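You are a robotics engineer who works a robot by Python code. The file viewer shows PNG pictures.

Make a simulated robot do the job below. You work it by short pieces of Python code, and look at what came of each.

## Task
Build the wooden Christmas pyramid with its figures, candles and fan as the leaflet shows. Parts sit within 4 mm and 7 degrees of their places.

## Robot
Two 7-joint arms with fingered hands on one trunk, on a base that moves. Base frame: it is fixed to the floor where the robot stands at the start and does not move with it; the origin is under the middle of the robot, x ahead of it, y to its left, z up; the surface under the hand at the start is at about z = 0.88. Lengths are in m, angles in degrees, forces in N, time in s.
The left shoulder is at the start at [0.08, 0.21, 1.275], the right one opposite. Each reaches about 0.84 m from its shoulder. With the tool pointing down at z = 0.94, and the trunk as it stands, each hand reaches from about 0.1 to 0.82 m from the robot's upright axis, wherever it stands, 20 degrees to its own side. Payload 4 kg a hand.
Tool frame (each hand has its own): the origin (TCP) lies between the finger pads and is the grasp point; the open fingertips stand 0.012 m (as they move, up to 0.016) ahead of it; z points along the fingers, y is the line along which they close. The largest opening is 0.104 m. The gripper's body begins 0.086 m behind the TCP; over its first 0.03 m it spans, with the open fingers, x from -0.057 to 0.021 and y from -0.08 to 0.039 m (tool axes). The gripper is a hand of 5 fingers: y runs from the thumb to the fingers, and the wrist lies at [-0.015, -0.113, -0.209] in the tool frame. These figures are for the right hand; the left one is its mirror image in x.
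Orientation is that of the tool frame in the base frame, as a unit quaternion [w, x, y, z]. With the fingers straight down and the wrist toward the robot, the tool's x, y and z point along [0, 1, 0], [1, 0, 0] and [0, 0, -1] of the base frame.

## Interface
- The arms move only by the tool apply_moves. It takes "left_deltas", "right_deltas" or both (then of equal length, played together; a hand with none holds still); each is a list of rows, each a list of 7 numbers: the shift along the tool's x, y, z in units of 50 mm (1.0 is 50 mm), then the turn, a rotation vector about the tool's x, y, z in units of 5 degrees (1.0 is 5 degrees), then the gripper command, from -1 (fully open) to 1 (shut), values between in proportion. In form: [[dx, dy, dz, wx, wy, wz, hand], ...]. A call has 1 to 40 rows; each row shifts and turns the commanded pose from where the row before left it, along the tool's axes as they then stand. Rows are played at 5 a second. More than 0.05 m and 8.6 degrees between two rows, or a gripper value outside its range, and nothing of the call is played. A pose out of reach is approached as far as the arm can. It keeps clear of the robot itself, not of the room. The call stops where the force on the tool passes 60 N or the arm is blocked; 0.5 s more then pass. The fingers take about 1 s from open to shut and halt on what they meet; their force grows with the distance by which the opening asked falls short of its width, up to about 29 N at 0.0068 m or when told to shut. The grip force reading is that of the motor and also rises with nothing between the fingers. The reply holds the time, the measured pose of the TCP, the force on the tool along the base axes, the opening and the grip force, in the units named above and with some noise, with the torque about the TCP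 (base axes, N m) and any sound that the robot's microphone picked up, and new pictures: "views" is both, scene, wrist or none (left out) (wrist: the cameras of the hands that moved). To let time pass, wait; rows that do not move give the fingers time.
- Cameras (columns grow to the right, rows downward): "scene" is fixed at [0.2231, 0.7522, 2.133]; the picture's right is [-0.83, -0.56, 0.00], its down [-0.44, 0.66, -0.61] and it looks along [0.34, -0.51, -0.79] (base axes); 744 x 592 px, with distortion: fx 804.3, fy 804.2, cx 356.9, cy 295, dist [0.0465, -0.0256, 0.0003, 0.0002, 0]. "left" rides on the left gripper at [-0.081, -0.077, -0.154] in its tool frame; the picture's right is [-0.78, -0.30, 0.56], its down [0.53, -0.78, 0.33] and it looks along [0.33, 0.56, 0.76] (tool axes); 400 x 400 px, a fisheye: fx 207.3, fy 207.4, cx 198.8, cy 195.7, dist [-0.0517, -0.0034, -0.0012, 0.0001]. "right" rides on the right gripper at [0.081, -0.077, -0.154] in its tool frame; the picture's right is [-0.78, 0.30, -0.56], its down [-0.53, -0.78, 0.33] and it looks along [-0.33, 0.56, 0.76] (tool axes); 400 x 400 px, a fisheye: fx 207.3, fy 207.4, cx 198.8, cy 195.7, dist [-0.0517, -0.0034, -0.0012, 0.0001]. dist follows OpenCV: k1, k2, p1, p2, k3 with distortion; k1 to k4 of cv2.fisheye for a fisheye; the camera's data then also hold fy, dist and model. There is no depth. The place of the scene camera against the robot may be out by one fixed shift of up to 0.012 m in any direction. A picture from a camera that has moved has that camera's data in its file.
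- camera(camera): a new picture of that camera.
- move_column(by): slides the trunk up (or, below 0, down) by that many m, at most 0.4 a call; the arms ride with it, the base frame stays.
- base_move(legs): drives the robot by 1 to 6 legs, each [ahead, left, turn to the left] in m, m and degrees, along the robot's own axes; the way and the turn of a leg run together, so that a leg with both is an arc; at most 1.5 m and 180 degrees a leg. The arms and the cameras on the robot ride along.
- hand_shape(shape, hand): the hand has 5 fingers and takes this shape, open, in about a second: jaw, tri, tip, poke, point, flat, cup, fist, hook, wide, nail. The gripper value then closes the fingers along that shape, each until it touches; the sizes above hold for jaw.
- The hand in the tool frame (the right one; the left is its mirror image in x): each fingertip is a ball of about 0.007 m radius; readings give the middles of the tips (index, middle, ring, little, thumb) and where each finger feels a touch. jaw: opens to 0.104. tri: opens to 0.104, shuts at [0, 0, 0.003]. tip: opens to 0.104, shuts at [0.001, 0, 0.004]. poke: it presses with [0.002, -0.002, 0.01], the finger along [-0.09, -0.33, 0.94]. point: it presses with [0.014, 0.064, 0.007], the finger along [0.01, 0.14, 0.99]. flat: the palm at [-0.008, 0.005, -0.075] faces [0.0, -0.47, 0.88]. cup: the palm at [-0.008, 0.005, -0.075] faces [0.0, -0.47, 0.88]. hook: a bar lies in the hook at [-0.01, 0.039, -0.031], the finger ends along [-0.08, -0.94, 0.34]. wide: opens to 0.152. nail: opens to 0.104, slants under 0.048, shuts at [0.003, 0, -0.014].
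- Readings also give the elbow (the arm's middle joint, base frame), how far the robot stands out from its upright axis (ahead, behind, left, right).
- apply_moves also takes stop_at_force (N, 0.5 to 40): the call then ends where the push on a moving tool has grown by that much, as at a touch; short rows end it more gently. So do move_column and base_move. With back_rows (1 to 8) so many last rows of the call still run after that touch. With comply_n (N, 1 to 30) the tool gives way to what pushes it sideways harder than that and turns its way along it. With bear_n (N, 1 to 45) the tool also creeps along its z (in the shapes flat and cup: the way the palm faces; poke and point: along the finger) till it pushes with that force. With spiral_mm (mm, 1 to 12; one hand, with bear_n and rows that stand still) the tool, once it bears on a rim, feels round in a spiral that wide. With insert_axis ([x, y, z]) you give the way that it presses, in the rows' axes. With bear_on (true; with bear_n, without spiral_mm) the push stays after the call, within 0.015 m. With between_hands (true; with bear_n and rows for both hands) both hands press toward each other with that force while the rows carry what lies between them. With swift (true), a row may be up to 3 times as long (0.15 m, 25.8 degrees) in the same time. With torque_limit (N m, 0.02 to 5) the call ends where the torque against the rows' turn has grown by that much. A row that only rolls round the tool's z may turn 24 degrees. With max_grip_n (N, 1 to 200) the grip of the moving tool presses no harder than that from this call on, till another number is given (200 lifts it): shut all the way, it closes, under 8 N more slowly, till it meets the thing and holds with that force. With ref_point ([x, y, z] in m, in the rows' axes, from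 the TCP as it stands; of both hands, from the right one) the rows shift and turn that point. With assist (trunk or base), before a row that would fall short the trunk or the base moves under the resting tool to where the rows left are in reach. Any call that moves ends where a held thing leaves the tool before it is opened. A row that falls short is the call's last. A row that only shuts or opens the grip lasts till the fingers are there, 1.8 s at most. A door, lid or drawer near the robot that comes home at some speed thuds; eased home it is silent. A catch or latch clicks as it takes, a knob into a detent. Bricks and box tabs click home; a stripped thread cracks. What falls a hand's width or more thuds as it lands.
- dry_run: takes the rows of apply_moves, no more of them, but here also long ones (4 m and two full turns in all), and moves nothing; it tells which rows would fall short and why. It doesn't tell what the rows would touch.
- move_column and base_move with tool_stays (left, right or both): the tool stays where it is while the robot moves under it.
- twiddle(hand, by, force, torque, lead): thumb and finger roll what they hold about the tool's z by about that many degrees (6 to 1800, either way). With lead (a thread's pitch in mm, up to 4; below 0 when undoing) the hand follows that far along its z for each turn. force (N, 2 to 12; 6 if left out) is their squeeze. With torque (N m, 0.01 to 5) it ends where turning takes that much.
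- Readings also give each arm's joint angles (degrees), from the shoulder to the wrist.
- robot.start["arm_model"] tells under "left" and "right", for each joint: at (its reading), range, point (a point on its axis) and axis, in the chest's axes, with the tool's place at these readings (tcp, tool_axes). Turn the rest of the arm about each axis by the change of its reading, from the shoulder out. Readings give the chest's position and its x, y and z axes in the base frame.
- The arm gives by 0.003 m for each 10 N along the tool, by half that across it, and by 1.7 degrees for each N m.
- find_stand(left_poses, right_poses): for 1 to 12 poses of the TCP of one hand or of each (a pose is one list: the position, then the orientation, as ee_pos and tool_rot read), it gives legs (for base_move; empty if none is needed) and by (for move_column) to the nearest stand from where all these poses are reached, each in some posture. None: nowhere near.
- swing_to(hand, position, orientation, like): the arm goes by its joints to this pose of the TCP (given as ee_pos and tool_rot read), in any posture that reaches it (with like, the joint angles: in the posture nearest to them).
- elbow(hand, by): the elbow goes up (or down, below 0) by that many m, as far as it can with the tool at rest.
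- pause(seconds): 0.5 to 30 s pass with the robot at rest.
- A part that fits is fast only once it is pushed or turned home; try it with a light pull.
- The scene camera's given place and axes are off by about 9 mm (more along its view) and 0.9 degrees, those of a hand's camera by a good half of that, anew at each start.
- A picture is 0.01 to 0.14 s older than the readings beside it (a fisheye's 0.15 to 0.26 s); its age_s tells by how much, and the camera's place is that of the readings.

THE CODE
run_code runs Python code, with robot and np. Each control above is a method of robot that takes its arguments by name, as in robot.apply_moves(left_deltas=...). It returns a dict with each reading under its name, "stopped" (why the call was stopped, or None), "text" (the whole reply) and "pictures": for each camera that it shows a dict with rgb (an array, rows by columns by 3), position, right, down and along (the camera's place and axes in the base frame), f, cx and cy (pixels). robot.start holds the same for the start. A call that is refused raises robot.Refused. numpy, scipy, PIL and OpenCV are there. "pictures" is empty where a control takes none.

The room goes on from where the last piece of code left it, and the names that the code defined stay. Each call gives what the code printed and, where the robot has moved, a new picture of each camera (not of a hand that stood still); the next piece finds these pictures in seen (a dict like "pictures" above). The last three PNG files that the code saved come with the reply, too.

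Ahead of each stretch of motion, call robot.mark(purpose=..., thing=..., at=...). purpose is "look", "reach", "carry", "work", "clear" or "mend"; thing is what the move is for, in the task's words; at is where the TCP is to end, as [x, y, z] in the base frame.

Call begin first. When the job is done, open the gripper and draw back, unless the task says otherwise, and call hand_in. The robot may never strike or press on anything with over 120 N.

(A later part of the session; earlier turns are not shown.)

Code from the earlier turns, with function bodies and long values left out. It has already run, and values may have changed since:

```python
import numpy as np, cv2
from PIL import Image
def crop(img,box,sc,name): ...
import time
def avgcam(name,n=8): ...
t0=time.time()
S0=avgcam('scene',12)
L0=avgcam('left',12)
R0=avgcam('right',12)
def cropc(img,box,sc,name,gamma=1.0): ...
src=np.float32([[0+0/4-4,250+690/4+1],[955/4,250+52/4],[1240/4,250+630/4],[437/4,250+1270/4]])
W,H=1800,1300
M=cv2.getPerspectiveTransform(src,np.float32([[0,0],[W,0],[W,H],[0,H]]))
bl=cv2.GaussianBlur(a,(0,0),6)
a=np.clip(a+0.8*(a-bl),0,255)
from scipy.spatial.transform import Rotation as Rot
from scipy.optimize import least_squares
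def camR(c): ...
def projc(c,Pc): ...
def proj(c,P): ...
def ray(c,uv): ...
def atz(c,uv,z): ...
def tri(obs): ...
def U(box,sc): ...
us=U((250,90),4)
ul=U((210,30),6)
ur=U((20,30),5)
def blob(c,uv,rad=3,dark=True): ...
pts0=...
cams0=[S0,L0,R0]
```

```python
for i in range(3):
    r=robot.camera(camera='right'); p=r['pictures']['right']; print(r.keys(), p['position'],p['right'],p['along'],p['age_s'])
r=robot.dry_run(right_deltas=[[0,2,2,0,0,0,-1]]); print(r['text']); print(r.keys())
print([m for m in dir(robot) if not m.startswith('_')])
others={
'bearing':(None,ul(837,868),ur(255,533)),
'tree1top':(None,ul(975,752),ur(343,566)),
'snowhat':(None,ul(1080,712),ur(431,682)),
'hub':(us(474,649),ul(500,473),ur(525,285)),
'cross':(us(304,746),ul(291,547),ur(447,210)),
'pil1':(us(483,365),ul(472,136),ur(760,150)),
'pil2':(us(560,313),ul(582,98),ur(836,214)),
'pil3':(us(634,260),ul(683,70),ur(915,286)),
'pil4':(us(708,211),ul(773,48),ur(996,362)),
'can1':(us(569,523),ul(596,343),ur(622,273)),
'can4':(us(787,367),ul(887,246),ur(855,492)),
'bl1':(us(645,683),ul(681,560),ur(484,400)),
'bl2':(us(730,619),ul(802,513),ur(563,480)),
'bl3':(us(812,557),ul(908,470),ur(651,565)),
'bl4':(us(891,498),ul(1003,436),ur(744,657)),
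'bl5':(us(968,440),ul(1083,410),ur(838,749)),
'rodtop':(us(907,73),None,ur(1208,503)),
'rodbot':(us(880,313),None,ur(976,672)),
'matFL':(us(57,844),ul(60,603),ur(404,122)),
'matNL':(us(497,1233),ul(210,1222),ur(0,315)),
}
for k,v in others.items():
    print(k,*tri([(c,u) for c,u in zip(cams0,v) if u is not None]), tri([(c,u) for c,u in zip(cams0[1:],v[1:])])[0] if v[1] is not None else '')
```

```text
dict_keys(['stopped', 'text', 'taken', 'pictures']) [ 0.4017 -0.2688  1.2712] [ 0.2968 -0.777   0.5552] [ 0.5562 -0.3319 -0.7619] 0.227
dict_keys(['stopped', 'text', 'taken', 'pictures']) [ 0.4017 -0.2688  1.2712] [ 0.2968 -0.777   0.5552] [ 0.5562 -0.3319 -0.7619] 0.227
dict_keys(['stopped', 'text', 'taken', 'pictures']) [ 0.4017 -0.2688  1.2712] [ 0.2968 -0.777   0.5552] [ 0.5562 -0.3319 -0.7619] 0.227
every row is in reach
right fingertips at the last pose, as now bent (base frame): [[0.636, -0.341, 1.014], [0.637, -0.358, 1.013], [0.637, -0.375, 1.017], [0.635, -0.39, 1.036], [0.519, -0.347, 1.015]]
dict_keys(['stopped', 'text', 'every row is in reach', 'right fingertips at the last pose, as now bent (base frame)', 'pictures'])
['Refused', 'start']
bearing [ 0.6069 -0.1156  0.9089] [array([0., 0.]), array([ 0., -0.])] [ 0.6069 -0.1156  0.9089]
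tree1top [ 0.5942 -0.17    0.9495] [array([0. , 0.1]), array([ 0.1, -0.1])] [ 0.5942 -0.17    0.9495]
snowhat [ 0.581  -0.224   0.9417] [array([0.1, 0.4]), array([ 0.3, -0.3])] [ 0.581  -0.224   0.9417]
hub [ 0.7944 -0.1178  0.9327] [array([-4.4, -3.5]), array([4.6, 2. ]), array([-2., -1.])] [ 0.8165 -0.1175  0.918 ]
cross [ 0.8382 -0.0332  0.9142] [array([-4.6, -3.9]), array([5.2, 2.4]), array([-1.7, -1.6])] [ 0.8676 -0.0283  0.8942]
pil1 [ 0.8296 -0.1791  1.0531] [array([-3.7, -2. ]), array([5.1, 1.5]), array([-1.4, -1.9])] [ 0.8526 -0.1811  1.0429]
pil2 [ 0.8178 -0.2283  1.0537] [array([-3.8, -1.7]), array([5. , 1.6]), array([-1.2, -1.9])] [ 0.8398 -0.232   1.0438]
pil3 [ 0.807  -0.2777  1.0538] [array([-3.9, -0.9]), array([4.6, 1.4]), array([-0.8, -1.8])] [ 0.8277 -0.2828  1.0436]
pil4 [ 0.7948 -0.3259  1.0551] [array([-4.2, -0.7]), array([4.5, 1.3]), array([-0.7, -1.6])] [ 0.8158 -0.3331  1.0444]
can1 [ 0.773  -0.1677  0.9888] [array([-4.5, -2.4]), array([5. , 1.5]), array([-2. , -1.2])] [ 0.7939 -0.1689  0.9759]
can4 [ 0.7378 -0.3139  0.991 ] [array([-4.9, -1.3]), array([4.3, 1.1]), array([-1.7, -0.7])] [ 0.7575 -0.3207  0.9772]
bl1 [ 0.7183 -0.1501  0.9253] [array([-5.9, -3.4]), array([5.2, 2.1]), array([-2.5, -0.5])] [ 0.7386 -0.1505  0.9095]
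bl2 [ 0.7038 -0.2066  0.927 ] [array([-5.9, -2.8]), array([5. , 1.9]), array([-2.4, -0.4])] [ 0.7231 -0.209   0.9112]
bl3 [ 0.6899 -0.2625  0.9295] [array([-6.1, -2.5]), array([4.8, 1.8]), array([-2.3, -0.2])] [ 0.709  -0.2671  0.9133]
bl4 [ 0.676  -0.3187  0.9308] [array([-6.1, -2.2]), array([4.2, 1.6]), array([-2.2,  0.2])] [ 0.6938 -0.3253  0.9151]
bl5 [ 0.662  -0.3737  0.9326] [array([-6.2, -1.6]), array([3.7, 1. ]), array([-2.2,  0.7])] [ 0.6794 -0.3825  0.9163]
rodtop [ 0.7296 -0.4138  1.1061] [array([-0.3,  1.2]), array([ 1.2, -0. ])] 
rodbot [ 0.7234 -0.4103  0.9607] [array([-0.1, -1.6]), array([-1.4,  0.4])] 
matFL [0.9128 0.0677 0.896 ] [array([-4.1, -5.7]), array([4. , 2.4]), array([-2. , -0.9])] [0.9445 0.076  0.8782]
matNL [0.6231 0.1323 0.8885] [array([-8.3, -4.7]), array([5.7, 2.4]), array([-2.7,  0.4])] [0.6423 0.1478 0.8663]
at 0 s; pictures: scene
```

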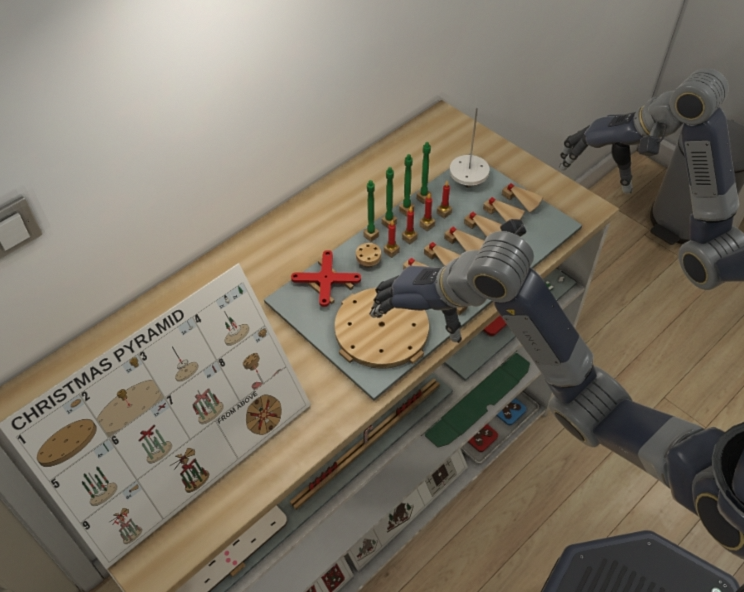

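```python
AM=robot.start['arm_model']
def q2R(q): return Rot.from_quat([q[1],q[2],q[3],q[0]]).as_matrix()
def R2q(R):
    q=Rot.from_matrix(R).as_quat(); return [float(q[3]),float(q[0]),float(q[1]),float(q[2])]
def fk(hand,q,full=False):
    m=AM[hand]; R=np.eye(3); t=np.zeros(3); pts=[]
    for i in range(7):
        a=np.array(m['axis'][i]); a/=np.linalg.norm(a); p=np.array(m['point'][i])
        pts.append(R@p+t)
        Ri=Rot.from_rotvec(a*np.radians(q[i]-m['at'][i])).as_matrix()
        t=R@(p-Ri@p)+t; R=R@Ri
    P=R@np.array(m['tcp'])+t; Rt=R@np.array(m['tool_axes']).T
    return (P,Rt,np.array(pts)) if full else (P,Rt)
def ik(hand,P,R,stand,q0=None,w=0.002):
    # stand=(x,y,heading,chest z)
    m=AM[hand]; Rb=Rot.from_euler('z',stand[2],degrees=True).as_matrix()
    Pc=Rb.T@(np.array(P)-np.array([stand[0],stand[1],stand[3]])); Rc=Rb.T@R
    rg=np.array(m['range']); mid=rg.mean(1); half=(rg[:,1]-rg[:,0])/2
    q0=np.clip(np.array(m['at'] if q0 is None else q0,float),rg[:,0]+1,rg[:,1]-1)
    def f(q):
        p,r=fk(hand,q)
        return np.r_[(p-Pc)*10,Rot.from_matrix(r@Rc.T).as_rotvec()*2,w*10*((q-mid)/half)**3]
    s=least_squares(f,q0,bounds=(rg[:,0],rg[:,1]))
    e=f(s.x); return s.x,np.linalg.norm(e[:3])/10,np.degrees(np.linalg.norm(e[3:6])/2),np.min(np.minimum(s.x-rg[:,0],rg[:,1]-s.x))
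RD=np.array([[0,1,0],[1,0,0],[0,0,-1.]]).T
def Rz(a): return Rot.from_euler('z',a,degrees=True).as_matrix()
def Rx(a): return Rot.from_euler('x',a,degrees=True).as_matrix()
def Ry(a): return Rot.from_euler('y',a,degrees=True).as_matrix()
def ori(yaw,pitch=0,roll=0):
    # yaw about base z; pitch: about tool x (positive: fingers point forward); roll: about tool y
    return Rz(yaw)@RD@Rx(-pitch)@Ry(roll)
print(ori(0,20)[:,2], ori(0,0,20)[:,2], ori(0,0,20)[:,0])
for stand in [(0.15,0,0,1.275),(0.15,0,0,1.42),(0.2,0,-13,1.42)]:
    print('stand',stand)
    for name,P in [('bearing',(0.607,-0.116,0.905)),('centre',(0.705,0.007,0.91)),('pil1',(0.85,-0.18,1.03)),('pilin',(0.76,0.04,1.06)),('rod',(0.73,-0.41,1.0)),('top',(0.705,0.007,1.12))]:
        out=[]
        for yaw in (-60,-30,0,30,60,90,120):
            q,e,er,mg=ik('right',P,ori(yaw),stand); out.append('%d:%s'%(yaw,'%.0f'%mg if e<0.002 and er<1 else 'X'))
        print(name,out)
```

```text
[ 0.342   0.     -0.9397] [ 0.      0.342  -0.9397] [0.     0.9397 0.342 ]
stand (0.15, 0, 0, 1.275)
bearing ['-60:26', '-30:28', '0:37', '30:38', '60:48', '90:43', '120:32']
centre ['-60:36', '-30:44', '0:45', '30:52', '60:56', '90:45', '120:18']
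pil1 ['-60:29', '-30:37', '0:48', '30:44', '60:16', '90:X', '120:X']
pilin ['-60:23', '-30:24', '0:35', '30:46', '60:46', '90:30', '120:X']
rod ['-60:51', '-30:42', '0:45', '30:44', '60:30', '90:X', '120:X']
top ['-60:24', '-30:17', '0:29', '30:40', '60:42', '90:32', '120:15']
stand (0.15, 0, 0, 1.42)
bearing ['-60:35', '-30:49', '0:62', '30:63', '60:52', '90:48', '120:36']
centre ['-60:10', '-30:40', '0:53', '30:54', '60:42', '90:15', '120:X']
pil1 ['-60:8', '-30:36', '0:42', '30:31', '60:X', '90:X', '120:X']
pilin ['-60:8', '-30:43', '0:54', '30:57', '60:46', '90:17', '120:X']
rod ['-60:59', '-30:59', '0:55', '30:44', '60:11', '90:X', '120:X']
top ['-60:33', '-30:40', '0:37', '30:49', '60:52', '90:42', '120:25']
stand (0.2, 0, -13, 1.42)
bearing ['-60:31', '-30:47', '0:62', '30:64', '60:54', '90:48', '120:37']
centre ['-60:2', '-30:38', '0:51', '30:53', '60:42', '90:14', '120:X']
pil1 ['-60:6', '-30:36', '0:42', '30:32', '60:X', '90:X', '120:X']
pilin ['-60:0', '-30:40', '0:45', '30:56', '60:45', '90:16', '120:X']
rod ['-60:58', '-30:58', '0:59', '30:47', '60:17', '90:X', '120:X']
top ['-60:30', '-30:33', '0:36', '30:49', '60:52', '90:42', '120:25']
at 0 s; pictures: none, as the robot has not moved
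```

```python
cropc(S0['f32'],(540,110,660,210),10,'a.png',0.6)
cropc(S0['f32'],(355,260,485,350),10,'b.png',0.6)
st=robot.start
for h in ('left','right'):
    R=q2R(st[h+'_tool_rot']); P=np.array(st[h+'_ee_pos'])
    tips=np.array(st[h+'_fingertips'])@R.T+P
    print(h,proj(S0,tips))
    c={'left':L0,'right':R0}[h]
    print(proj(c,tips)); print('mount',R.T@(c['position']-P), (R.T@camR(c)).T)
```

```text
left [[378.262  297.7153]
 [371.1211 305.2923]
 [364.9891 310.5239]
 [360.8095 310.6622]
 [441.5203 334.5934]]
[[189.8527 185.3931]
 [177.1012 193.8655]
 [164.107  199.9922]
 [143.3992 203.7381]
 [221.2094 295.3634]]
mount [-0.0821 -0.0759 -0.1553] [[-0.7759 -0.2961  0.5571]
 [ 0.535  -0.7768  0.3322]
 [ 0.3344  0.5557  0.7611]]
right [[550.1102 165.5357]
 [553.426  160.3256]
 [558.3569 152.8766]
 [565.1221 141.4604]
 [612.2536 188.7074]]
[[208.0259 183.0871]
 [219.4456 190.9964]
 [233.7346 198.3405]
 [253.5866 201.644 ]
 [175.1937 292.2299]]
mount [ 0.0799 -0.0781 -0.155 ] [[-0.777   0.2968 -0.5552]
 [-0.5349 -0.7762  0.3337]
 [-0.3319  0.5562  0.7619]]
at 0 s; pictures: a.png, b.png
```

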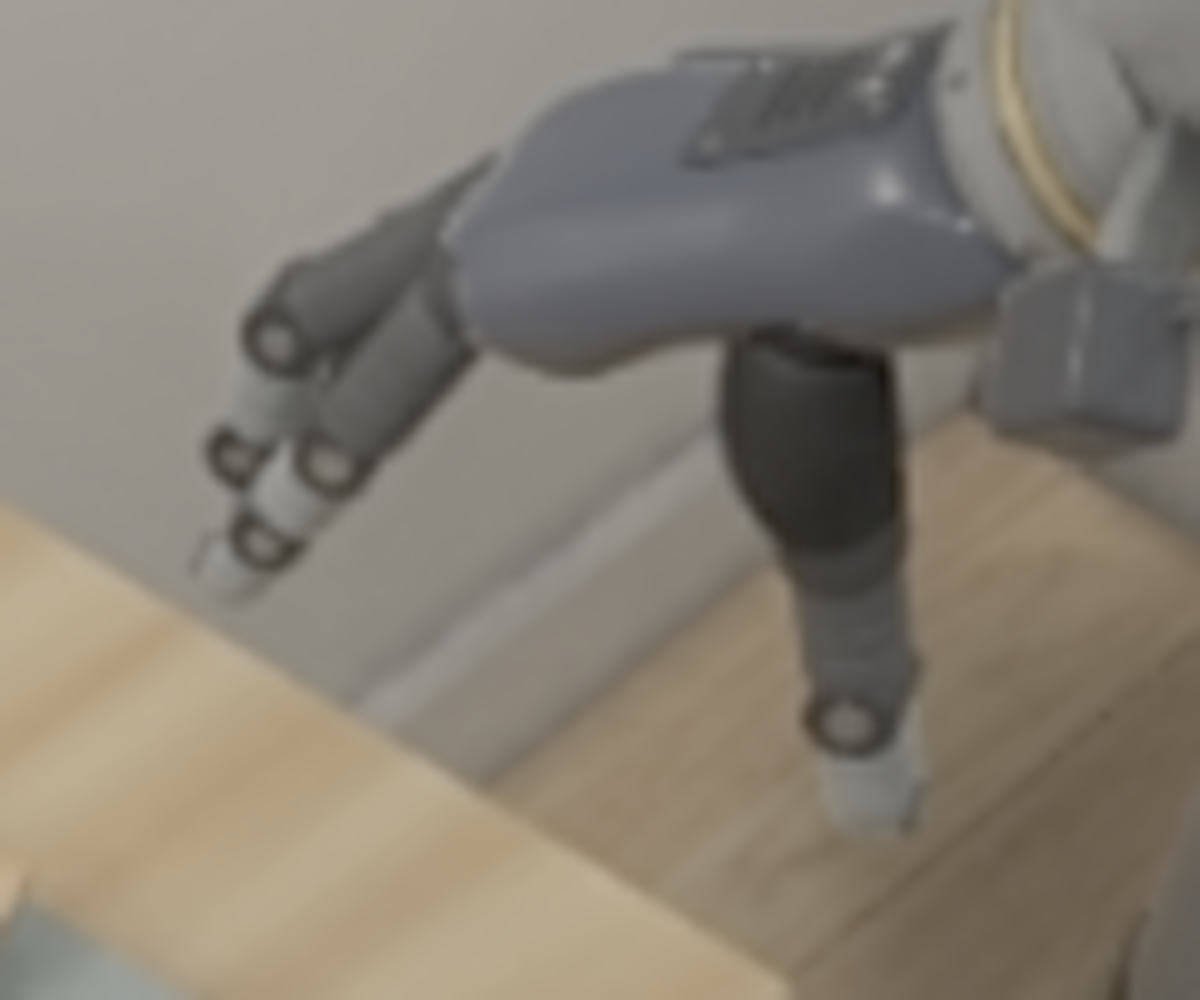

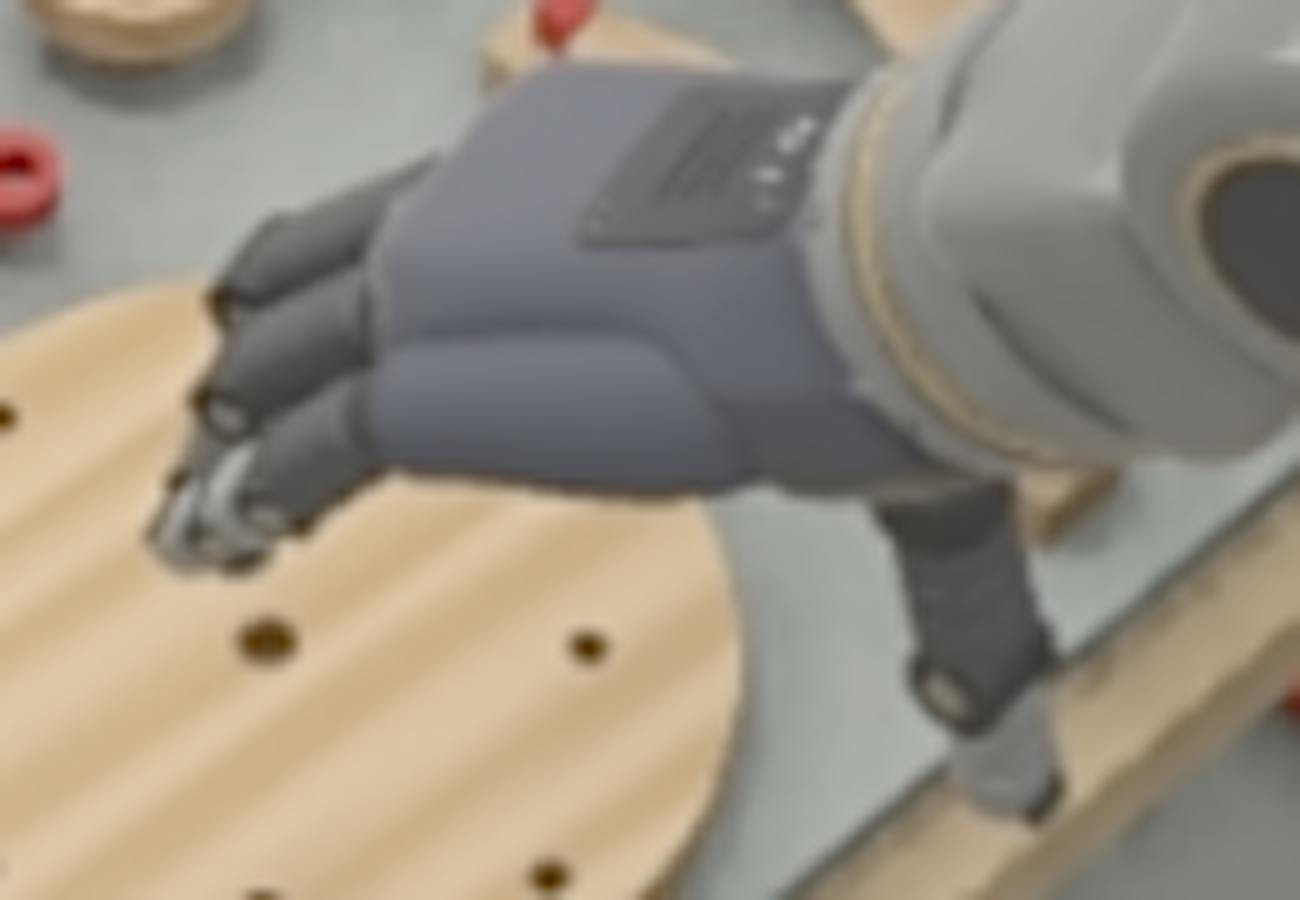

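```python
MOUNT0={'right':(np.array([0.081,-0.077,-0.154]),camR({'right':[-0.777,0.2968,-0.5552],'down':[-0.5349,-0.7762,0.3337],'along':[-0.3319,0.5562,0.7619]})),
        'left':(np.array([-0.081,-0.077,-0.154]),camR({'right':[-0.777,-0.2968,0.5552],'down':[0.5349,-0.7762,0.3337],'along':[0.3319,0.5562,0.7619]}))}
def corr(c,d):
    # d: 6-vector in the camera's own axes (m, rad)
    R=camR(c); R2=R@Rot.from_rotvec(d[3:6]).as_matrix(); q=dict(c)
    q['position']=c['position']+R@d[:3]; q['right'],q['down'],q['along']=R2.T; return q
views={'S0':('scene',S0),'L0':('left',L0),'R0':('right',R0)}
OBS=[]
for k,v in pts0.items():
    for n,u in zip(('S0','L0','R0'),v):
        if u is not None: OBS.append((n,k,u,0.2))
for k,v in others.items():
    for n,u in zip(('S0','L0','R0'),v):
        if u is not None: OBS.append((n,k,u,0.6))
def tipsw(st,h):
    return np.array(st[h+'_fingertips'])@q2R(st[h+'_tool_rot']).T+np.array(st[h+'_ee_pos'])
KNOWN=[('S0',tipsw(st,'right')[4],U((540,110),10)(868,785),1.5),('S0',tipsw(st,'left')[4],U((355,260),10)(1005,775),1.5),('S0',tipsw(st,'right')[0],U((540,110),10)(235,560),2)]
def BA0():
    names=sorted(set(o[1] for o in OBS)); X0=[tri([(views[n][1],u) for n,k2,u,s in OBS if k2==k])[0] for k in names]
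    ci={'scene':0,'left':1,'right':2}
    def f(x):
        D=x[:18].reshape(3,6); X=dict(zip(names,x[18:].reshape(-1,3)))
        C={n:corr(c,D[ci[h]]) for n,(h,c) in views.items()}
        r=[(proj(C[n],X[k])[0]-u)/s for n,k,u,s in OBS]+[(proj(C[n],P)[0]-u)/s for n,P,u,s in KNOWN]
        r+=[D[0,:3]/0.009,D[0,3:]/0.009,D[1,:3]/0.003,D[1,3:]/0.005,D[2,:3]/0.003,D[2,3:]/0.005]
        z=np.array([X[k][2] for k in pts0]); r.append((z-z.mean())/0.0001)
        z=np.array([X['pil%d'%k][2] for k in (1,2,3,4)]); r.append((z-z.mean())/0.0003)
        z=np.array([X['bl%d'%k][2] for k in (1,2,3,4,5)]); r.append((z-z.mean())/0.0003)
        r.append([(X['matFL'][2]-X['matNL'][2])/0.0003])
        return np.concatenate(r)
    s=least_squares(f,np.r_[np.zeros(18),np.ravel(X0)],loss='soft_l1')
    return s.x[:18].reshape(3,6),dict(zip(names,s.x[18:].reshape(-1,3))),s
D,X,s=BA0(); print(D,s.cost)
for k in X: print(k,X[k])
Sc=corr(S0,D[0]); Lc=corr(L0,D[1])
for nm,uv in [('front edge a',(175,588)),('corner NR',(619,210)),('corner FR',(441,100)),('leaflet low R',(310,407)),('leaflet low L',(109,567))]: print(nm,atz(Sc,uv,0.88))
print('leaflet top R',tri([(Sc,(238.5,263)),(Lc,U((50,100),7)(550,102))]))
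```

```text
[[-0.0007 -0.0005  0.0021  0.0034 -0.0158  0.0106]
 [ 0.0021  0.0003  0.0034 -0.0048  0.0055 -0.0028]
 [ 0.0009 -0.0004 -0.005   0.0016 -0.0048  0.0048]] 15.385166181569137
bc [0.7008 0.0083 0.9064]
bearing [ 0.6031 -0.113   0.9168]
bl1 [ 0.732  -0.1471  0.9172]
bl2 [ 0.7181 -0.2053  0.9172]
bl3 [ 0.7052 -0.2636  0.9172]
bl4 [ 0.6917 -0.322   0.9172]
bl5 [ 0.6782 -0.38    0.9172]
c_far [ 0.7727 -0.0077  0.9064]
c_left [0.7172 0.0807 0.9064]
c_near [0.6284 0.0245 0.9064]
c_right [ 0.6838 -0.0635  0.9064]
can1 [ 0.7894 -0.1662  0.98  ]
can4 [ 0.7556 -0.3178  0.9792]
cross [ 0.855  -0.0283  0.9058]
hub [ 0.8113 -0.1149  0.9228]
matFL [0.9314 0.0744 0.8861]
matNL [0.6316 0.1393 0.8861]
p_fl [0.7511 0.0407 0.9064]
p_fr [ 0.7332 -0.0422  0.9064]
p_nl [0.6682 0.0594 0.9064]
p_nr [ 0.6493 -0.0236  0.9064]
pil1 [ 0.848  -0.1785  1.0454]
pil2 [ 0.8366 -0.2291  1.0454]
pil3 [ 0.8256 -0.2801  1.0454]
pil4 [ 0.8141 -0.3305  1.0454]
rodbot [ 0.7567 -0.4237  0.9331]
rodtop [ 0.7585 -0.4241  1.0918]
snowhat [ 0.5791 -0.2206  0.9457]
tree1top [ 0.5916 -0.1667  0.9547]
front edge a [0.7034 0.5841 0.88  ]
corner NR [ 0.4527 -0.5326  0.88  ]
corner FR [ 0.9529 -0.6435  0.88  ]
leaflet low R [0.7173 0.2148 0.88  ]
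leaflet low L [0.8113 0.6168 0.88  ]
leaflet top R (array([0.8656, 0.1777, 1.1431]), [array([0. , 0.4]), array([-0. , -0.3])])
at 0 s; pictures: none, as the robot has not moved
```

```python
from scipy.spatial.transform import Slerp
from scipy.interpolate import CubicSpline, PchipInterpolator
ST=dict(robot.start); GRIP={'left':-1.0,'right':-1.0}; LOG=[]
CMD={h:(np.array(ST[h+'_ee_pos']),q2R(ST[h+'_tool_rot'])) for h in ('left','right')}
def pose(h='right'): return np.array(ST[h+'_ee_pos']),q2R(ST[h+'_tool_rot'])
def upd(r):
    for k,v in r.items():
        if k!='pictures': ST[k]=v
    LOG.append({k:v for k,v in r.items() if k!='pictures'}); return r
def sync(h='right'): CMD[h]=pose(h)
def show(h='right'):
    P,R=pose(h); e=Rot.from_matrix(R@CMD[h][1].T).as_rotvec()
    print('t',ST['t'],h,'P',P,'err mm',((P-CMD[h][0])*1000).round(1),'rot err',np.degrees(e).round(2),'F',ST[h+'_force'],'T',ST[h+'_ft_torque'],'w',ST[h+'_gripper_width'],'gf',ST[h+'_gripper_force'],'stopped',ST['stopped'])
def path(h,wps,v=0.04,w=7.0,n=None,blend=0.03,ease=True):
    # wps: list of (P,R,grip or None); corner-rounded path, eased speed; returns poses
    P0,R0=CMD[h]; Ps=[P0]; Rs=[R0]; gs=[GRIP[h]]
    for wp in wps:
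        Ps.append(np.array(wp[0],float)); Rs.append(Rs[-1] if wp[1] is None else wp[1]); gs.append(gs[-1] if len(wp)<3 or wp[2] is None else wp[2])
    Ps=np.array(Ps); RR=Rot.from_matrix(np.array(Rs))
    seg=[max(np.linalg.norm(Ps[i+1]-Ps[i])/v,np.degrees((RR[i+1]*RR[i].inv()).magnitude())/w,1e-3) for i in range(len(Ps)-1)]
    T=np.r_[0,np.cumsum(seg)]
    if n is None: n=max(1,int(np.ceil(T[-1]+(2 if ease and T[-1]>1 else 0))))
    if ease and n>=4:
        sp=np.ones(n); sp[0]=sp[-1]=0.35; sp[1]=sp[-2]=0.75
    else: sp=np.ones(n)
    s=np.cumsum(sp)/sp.sum()*T[-1]; s[-1]=T[-1]
    lin=lambda t: np.array([np.interp(t,T,Ps[:,k]) for k in range(3)])
    sl=Slerp(T,RR); out=[]
    for t in s:
        p=lin(t)
        for i in range(1,len(T)-1):
            b=min(blend/v,seg[i-1]/2,seg[i]/2)
            if abs(t-T[i])<b:
                u=(t-T[i]+b)/(2*b); p=(1-u)**2*lin(T[i]-b)+2*u*(1-u)*Ps[i]+u*u*lin(T[i]+b)
        out.append((p,sl(min(t,T[-1])).as_matrix(),float(np.interp(t,T,gs))))
    return out
def torows(h,poses):
    P,R=CMD[h]; rows=[]
    for p,r,g in poses:
        rows.append([float(x) for x in np.r_[R.T@(p-P)/0.05,np.degrees(Rot.from_matrix(R.T@r).as_rotvec())/5,np.clip(g,-1,1)]]); P,R=p,r
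    return rows
def play(right=None,left=None,hold=0,views='none',dry=False,**kw):
    hs={h:list(p) for h,p in (('right',right),('left',left)) if p is not None}
    n=max(len(p) for p in hs.values())+hold
    for h in hs: hs[h]+= [hs[h][-1]]*(n-len(hs[h]))
    args={h+'_deltas':torows(h,p) for h,p in hs.items()}
    if dry: return robot.dry_run(**args)['text']
    r=upd(robot.apply_moves(views=views,**args,**kw))
    for h,p in hs.items():
        GRIP[h]=p[-1][2]; CMD[h]=(p[-1][0],p[-1][1])
        if r['stopped'] or 'bear_n' in kw or 'comply_n' in kw: sync(h)
    return r
def go(wps,h='right',hold=0,v=0.04,w=7.0,n=None,blend=0.03,ease=True,**kw):
    r=play(**{h:path(h,wps,v,w,n,blend,ease)},hold=hold,**kw)
    if not kw.get('dry'): show(h)
    return r
def mark(p,t,at): robot.mark(purpose=p,thing=t,at=[float(x) for x in at])
pr=path('right',[((0.44,-0.13,1.07),ori(40),-1)])
pl=path('left',[((0.40,0.27,1.02),ori(-25,15),-1)],n=len(pr)+2)
print(len(pr),play(pr,pl,dry=True))
mark('reach','bearing cup',(0.44,-0.13,1.07))
r=play(pr,pl); print(r['text']); show('right'); show('left')
```

```text
8 every row is in reach
left fingertips at the last pose, as now bent (base frame): [[0.449, 0.241, 1.032], [0.457, 0.256, 1.031], [0.464, 0.272, 1.035], [0.463, 0.289, 1.053], [0.349, 0.295, 1.002]]
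right fingertips at the last pose, as now bent (base frame): [[0.479, -0.087, 1.068], [0.491, -0.099, 1.067], [0.501, -0.112, 1.071], [0.51, -0.125, 1.09], [0.393, -0.166, 1.069]]
t: 3.1
left_ee_pos: [0.3997, 0.2704, 1.0207]
left_tool_rot: [0.112, 0.835, 0.534, 0.069]
left_force: [0.1, -0.3, 0.0]
left_ft_torque: [0.03, 0.01, -0.01]
left_gripper_width: 0.1037
left_gripper_force: 0.0
left_shape: jaw
left_fingertips: [[-0.0068, 0.058, 0.0036], [0.0115, 0.0592, 0.0039], [0.0277, 0.0598, -0.0002], [0.043, 0.0573, -0.0188], [0.0, -0.0592, 0.0014]]
left_joint angles: [-13.3, 13.3, 57.5, 125.1, 38.9, -106.8, -49.8]
left_elbow: [0.1319, 0.1783, 0.9776]
right_ee_pos: [0.4388, -0.1283, 1.0716]
right_tool_rot: [0.0, 0.423, 0.906, 0.0]
right_force: [0.5, -0.2, 0.0]
right_ft_torque: [0.0, -0.01, -0.03]
right_gripper_width: 0.1037
right_gripper_force: 0.1
right_shape: jaw
right_fingertips: [[0.0061, 0.0582, 0.0034], [-0.0107, 0.0595, 0.0043], [-0.0285, 0.0592, -0.0005], [-0.0426, 0.0565, -0.0189], [0.0, -0.059, 0.0025]]
right_joint angles: [29.9, 38.2, -35.2, 117.2, 43.0, -107.2, -5.7]
right_elbow: [0.2232, -0.3032, 1.0293]
left joints allow a turn about the tool's z of: [10.0, -280.0]
right joints allow a turn about the tool's z of: [40.0, -190.0]
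trunk travel left (down, up): [-0.65, 0.19]
robot x, y, heading: [-0.0025, 0.0003, -0.2]
stands out: [0.52, 0.27, 0.412, 0.369]
chest position: [0.0031, 0.0019, 1.275]
chest axes: [[1.0, 0.0, -0.002], [0.0, 1.0, 0.0], [0.002, 0.0, 1.0]]
t 3.1 right P [ 0.4388 -0.1283  1.0716] err mm [-1.2  1.7  1.6] rot err [ 0.    0.   -0.05] F [0.5, -0.2, 0.0] T [0.0, -0.01, -0.03] w 0.1037 gf 0.1 stopped None
t 3.1 left P [0.3997 0.2704 1.0207] err mm [-0.3  0.4  0.7] rot err [-0.28 -0.    0.17] F [0.1, -0.3, 0.0] T [0.03, 0.01, -0.01] w 0.1037 gf 0.0 stopped None
at 3 s; pictures: scene, right, left
```

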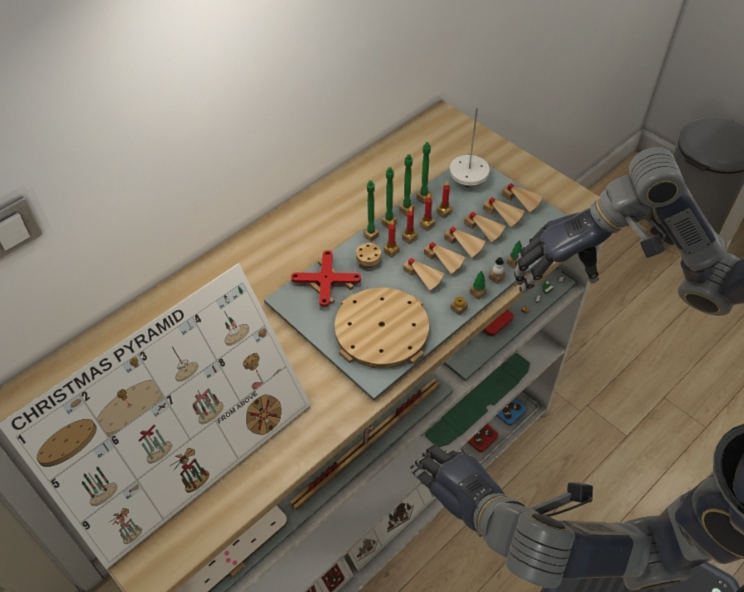

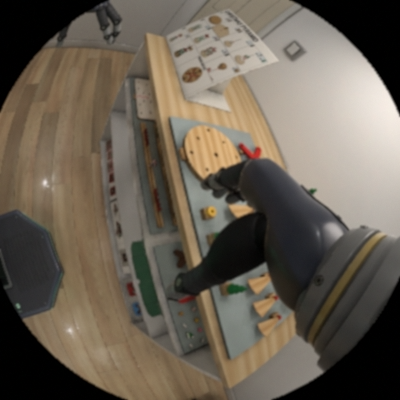

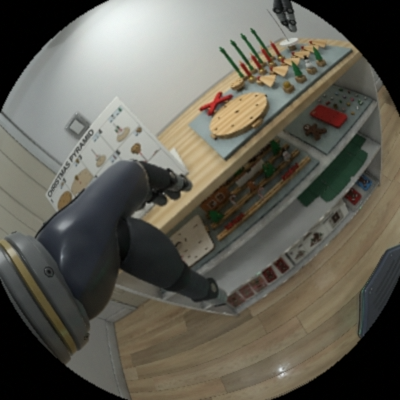

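```python
VST={'S0':dict(robot.start),'L0':dict(robot.start),'R0':dict(robot.start)}
def snap(name,cam,n=4):
    c=avgcam(cam,n); views[name]=(cam,c); VST[name]=dict(ST); return c
S1=snap('S1','scene',12); R1=snap('R1','right',6); L1=snap('L1','left',6)
for h,c in (('right',R1),('left',L1)):
    P,R=pose(h); print(h,R.T@(c['position']-P),(R.T@camR(c)).T.ravel()); print('  cmd',CMD[h][1].T@(c['position']-CMD[h][0]),(CMD[h][1].T@camR(c)).T.ravel())
cropc(S1['f32'],(390,180,560,320),8,'a.png',0.8)
mark('reach','bearing cup',(0.60,-0.13,1.07))
r=upd(robot.base_move(legs=[[0.16,0,0]])); print(r['text'])
```

```text
right [ 0.0823 -0.0771 -0.1546] [-0.7757  0.2974 -0.5567 -0.5353 -0.7772  0.3308 -0.3343  0.5546  0.762 ]
  cmd [ 0.0845 -0.0769 -0.1562] [-0.776   0.2966 -0.5567 -0.5346 -0.7777  0.3308 -0.3348  0.5543  0.762 ]
left [-0.0816 -0.0777 -0.1552] [-0.7765 -0.2968  0.5558  0.5347 -0.777   0.3321  0.3333  0.5551  0.7621]
  cmd [-0.0811 -0.0779 -0.1561] [-0.7796 -0.2926  0.5537  0.5305 -0.7785  0.3356  0.3328  0.5553  0.7621]
t: 4.5
left_ee_pos: [0.5636, 0.2703, 1.0211]
left_tool_rot: [0.111, 0.836, 0.533, 0.067]
left_force: [0.1, 1.1, 0.9]
left_ft_torque: [0.0, 0.04, -0.02]
left_gripper_width: 0.1037
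left_gripper_force: 0.0
left_shape: jaw
left_fingertips: [[-0.0068, 0.058, 0.0036], [0.0115, 0.0592, 0.0039], [0.0277, 0.0598, -0.0002], [0.043, 0.0573, -0.0188], [0.0, -0.0592, 0.0014]]
left_joint angles: [-13.2, 13.1, 57.7, 125.6, 39.3, -107.0, -49.8]
left_elbow: [0.2923, 0.1816, 0.9798]
right_ee_pos: [0.6011, -0.1295, 1.0706]
right_tool_rot: [-0.002, 0.424, 0.906, -0.001]
right_force: [0.2, 0.0, -0.3]
right_ft_torque: [-0.01, 0.06, -0.02]
right_gripper_width: 0.1037
right_gripper_force: 0.0
right_shape: jaw
right_fingertips: [[0.0061, 0.0582, 0.0034], [-0.0107, 0.0595, 0.0043], [-0.0285, 0.0592, -0.0005], [-0.0426, 0.0565, -0.0189], [0.0, -0.059, 0.0025]]
right_joint angles: [30.1, 38.2, -35.1, 117.8, 43.2, -107.6, -5.6]
right_elbow: [0.3824, -0.3055, 1.0272]
trunk travel left (down, up): [-0.65, 0.19]
robot x, y, heading: [0.1612, 0.0014, 0.0]
stands out: [0.522, 0.27, 0.412, 0.369]
chest position: [0.1688, -0.0003, 1.2759]
chest axes: [[1.0, -0.0014, -0.0068], [0.0014, 1.0, 0.0], [0.0068, 0.0, 1.0]]
at 4 s; pictures: scene, right, left, a.png
```

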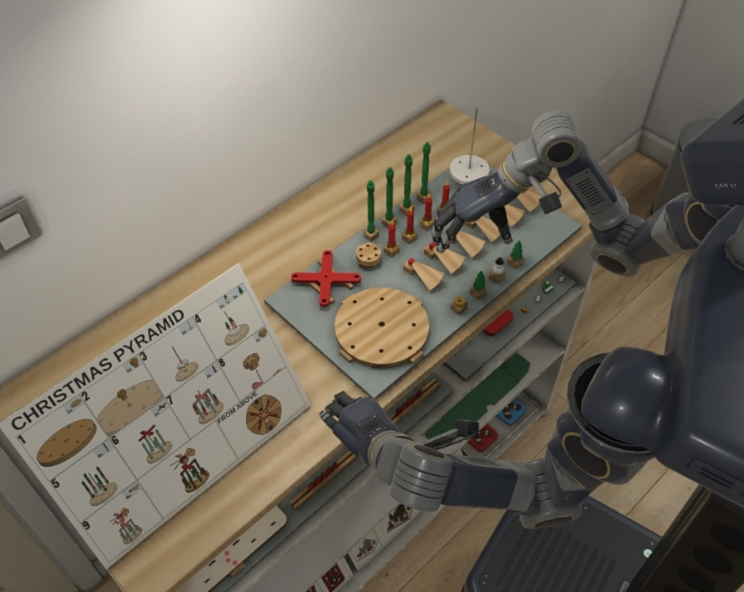

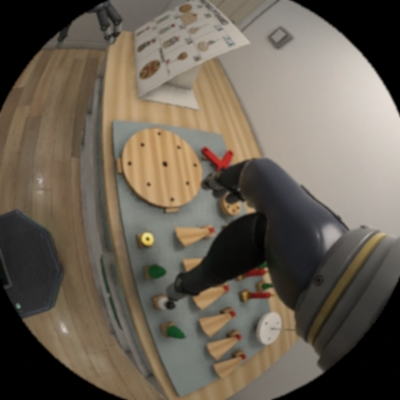

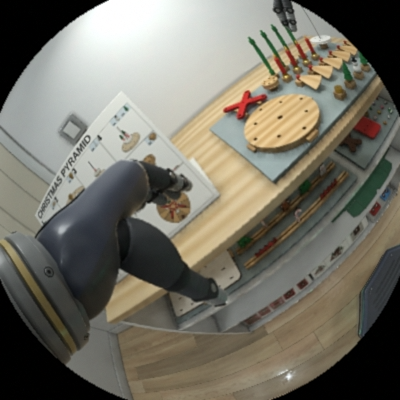

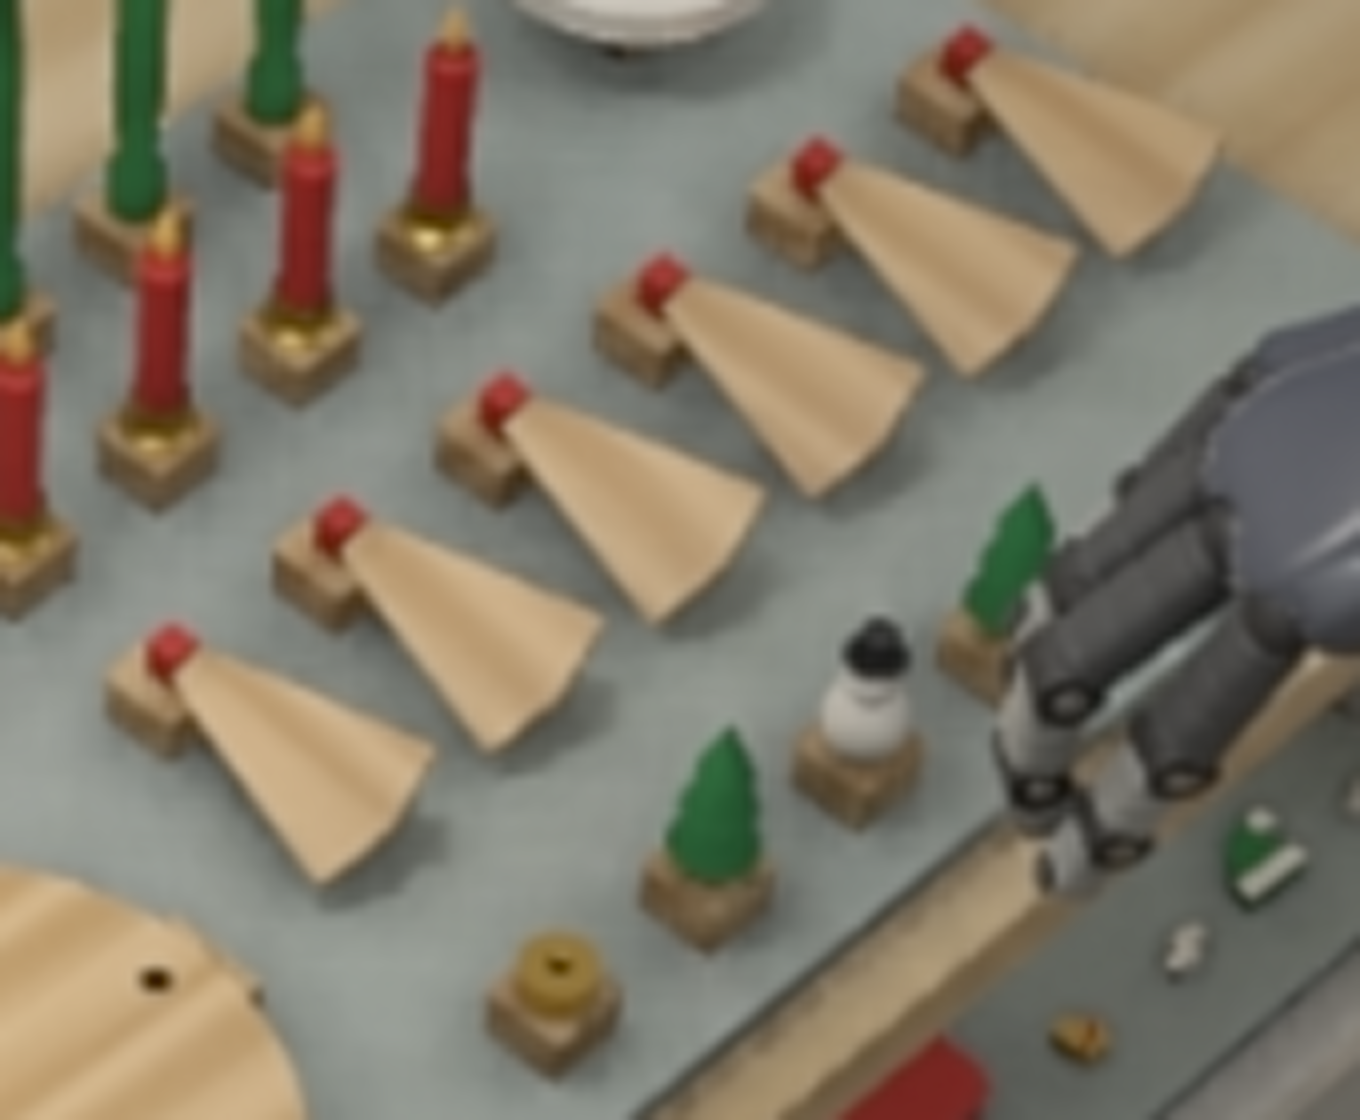

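```python
mark('reach','bearing cup',(0.603,-0.113,0.915))
r=upd(robot.hand_shape(shape='tri',hand='right')); print(r['text'])
sync('right'); sync('left')
S2=snap('S2','scene',6); R2=snap('R2','right',8); L2=snap('L2','left',8)
for h,c in (('right',R2),('left',L2)):
    P,R=pose(h); print(h,R.T@(c['position']-P),(R.T@camR(c)).T.ravel(),c['position'])
print(seen['right']['position'],seen['left']['position'])
cropc(R2['f32'],(100,110,300,400),5,'a.png')
cropc(L2['f32'],(200,10,390,190),6,'b.png')
```

```text
t: 5.4
left_ee_pos: [0.5597, 0.2706, 1.0205]
left_tool_rot: [0.112, 0.836, 0.533, 0.068]
left_force: [0.4, 1.1, 0.6]
left_ft_torque: [0.01, -0.01, 0.0]
left_gripper_width: 0.1037
left_gripper_force: 0.0
left_shape: jaw
left_fingertips: [[-0.0068, 0.058, 0.0036], [0.0115, 0.0592, 0.0039], [0.0277, 0.0598, -0.0002], [0.043, 0.0573, -0.0188], [0.0, -0.0592, 0.0014]]
left_joint angles: [-13.3, 13.3, 57.5, 125.2, 39.0, -106.8, -49.8]
left_elbow: [0.2935, 0.1784, 0.9822]
right_ee_pos: [0.5972, -0.1302, 1.0723]
right_tool_rot: [0.0, 0.424, 0.906, -0.001]
right_force: [-0.6, -0.5, 0.1]
right_ft_torque: [0.01, 0.04, -0.01]
right_gripper_width: 0.1022
right_gripper_force: 0.1
right_shape: tri
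right_fingertips: [[0.0076, 0.058, 0.0027], [-0.0081, 0.0592, 0.0039], [-0.0254, -0.0078, -0.0497], [-0.0371, -0.009, -0.0563], [0.0, -0.059, 0.0025]]
right_joint angles: [30.0, 38.2, -35.1, 117.3, 43.1, -107.3, -5.8]
right_elbow: [0.384, -0.307, 1.0284]
trunk travel left (down, up): [-0.65, 0.19]
robot x, y, heading: [0.1611, 0.0014, 0.0]
stands out: [0.507, 0.27, 0.412, 0.369]
chest position: [0.1621, -0.0016, 1.2748]
chest axes: [[1.0, -0.0014, -0.0013], [0.0014, 1.0, 0.0], [0.0013, 0.0, 1.0]]
right [ 0.0816 -0.0777 -0.1546] [-0.776   0.2946 -0.5577 -0.5351 -0.7757  0.3346 -0.334   0.5581  0.7596] [ 0.4854 -0.1171  1.227 ]
left [-0.0833 -0.0773 -0.1548] [-0.7766 -0.2942  0.557   0.5331 -0.7781  0.3323  0.3357  0.555   0.7611] [0.4207 0.2443 1.1504]
[ 0.4902 -0.1161  1.226 ] [0.4236 0.2449 1.1496]
at 5 s; pictures: scene, right, left, a.png, b.png
```

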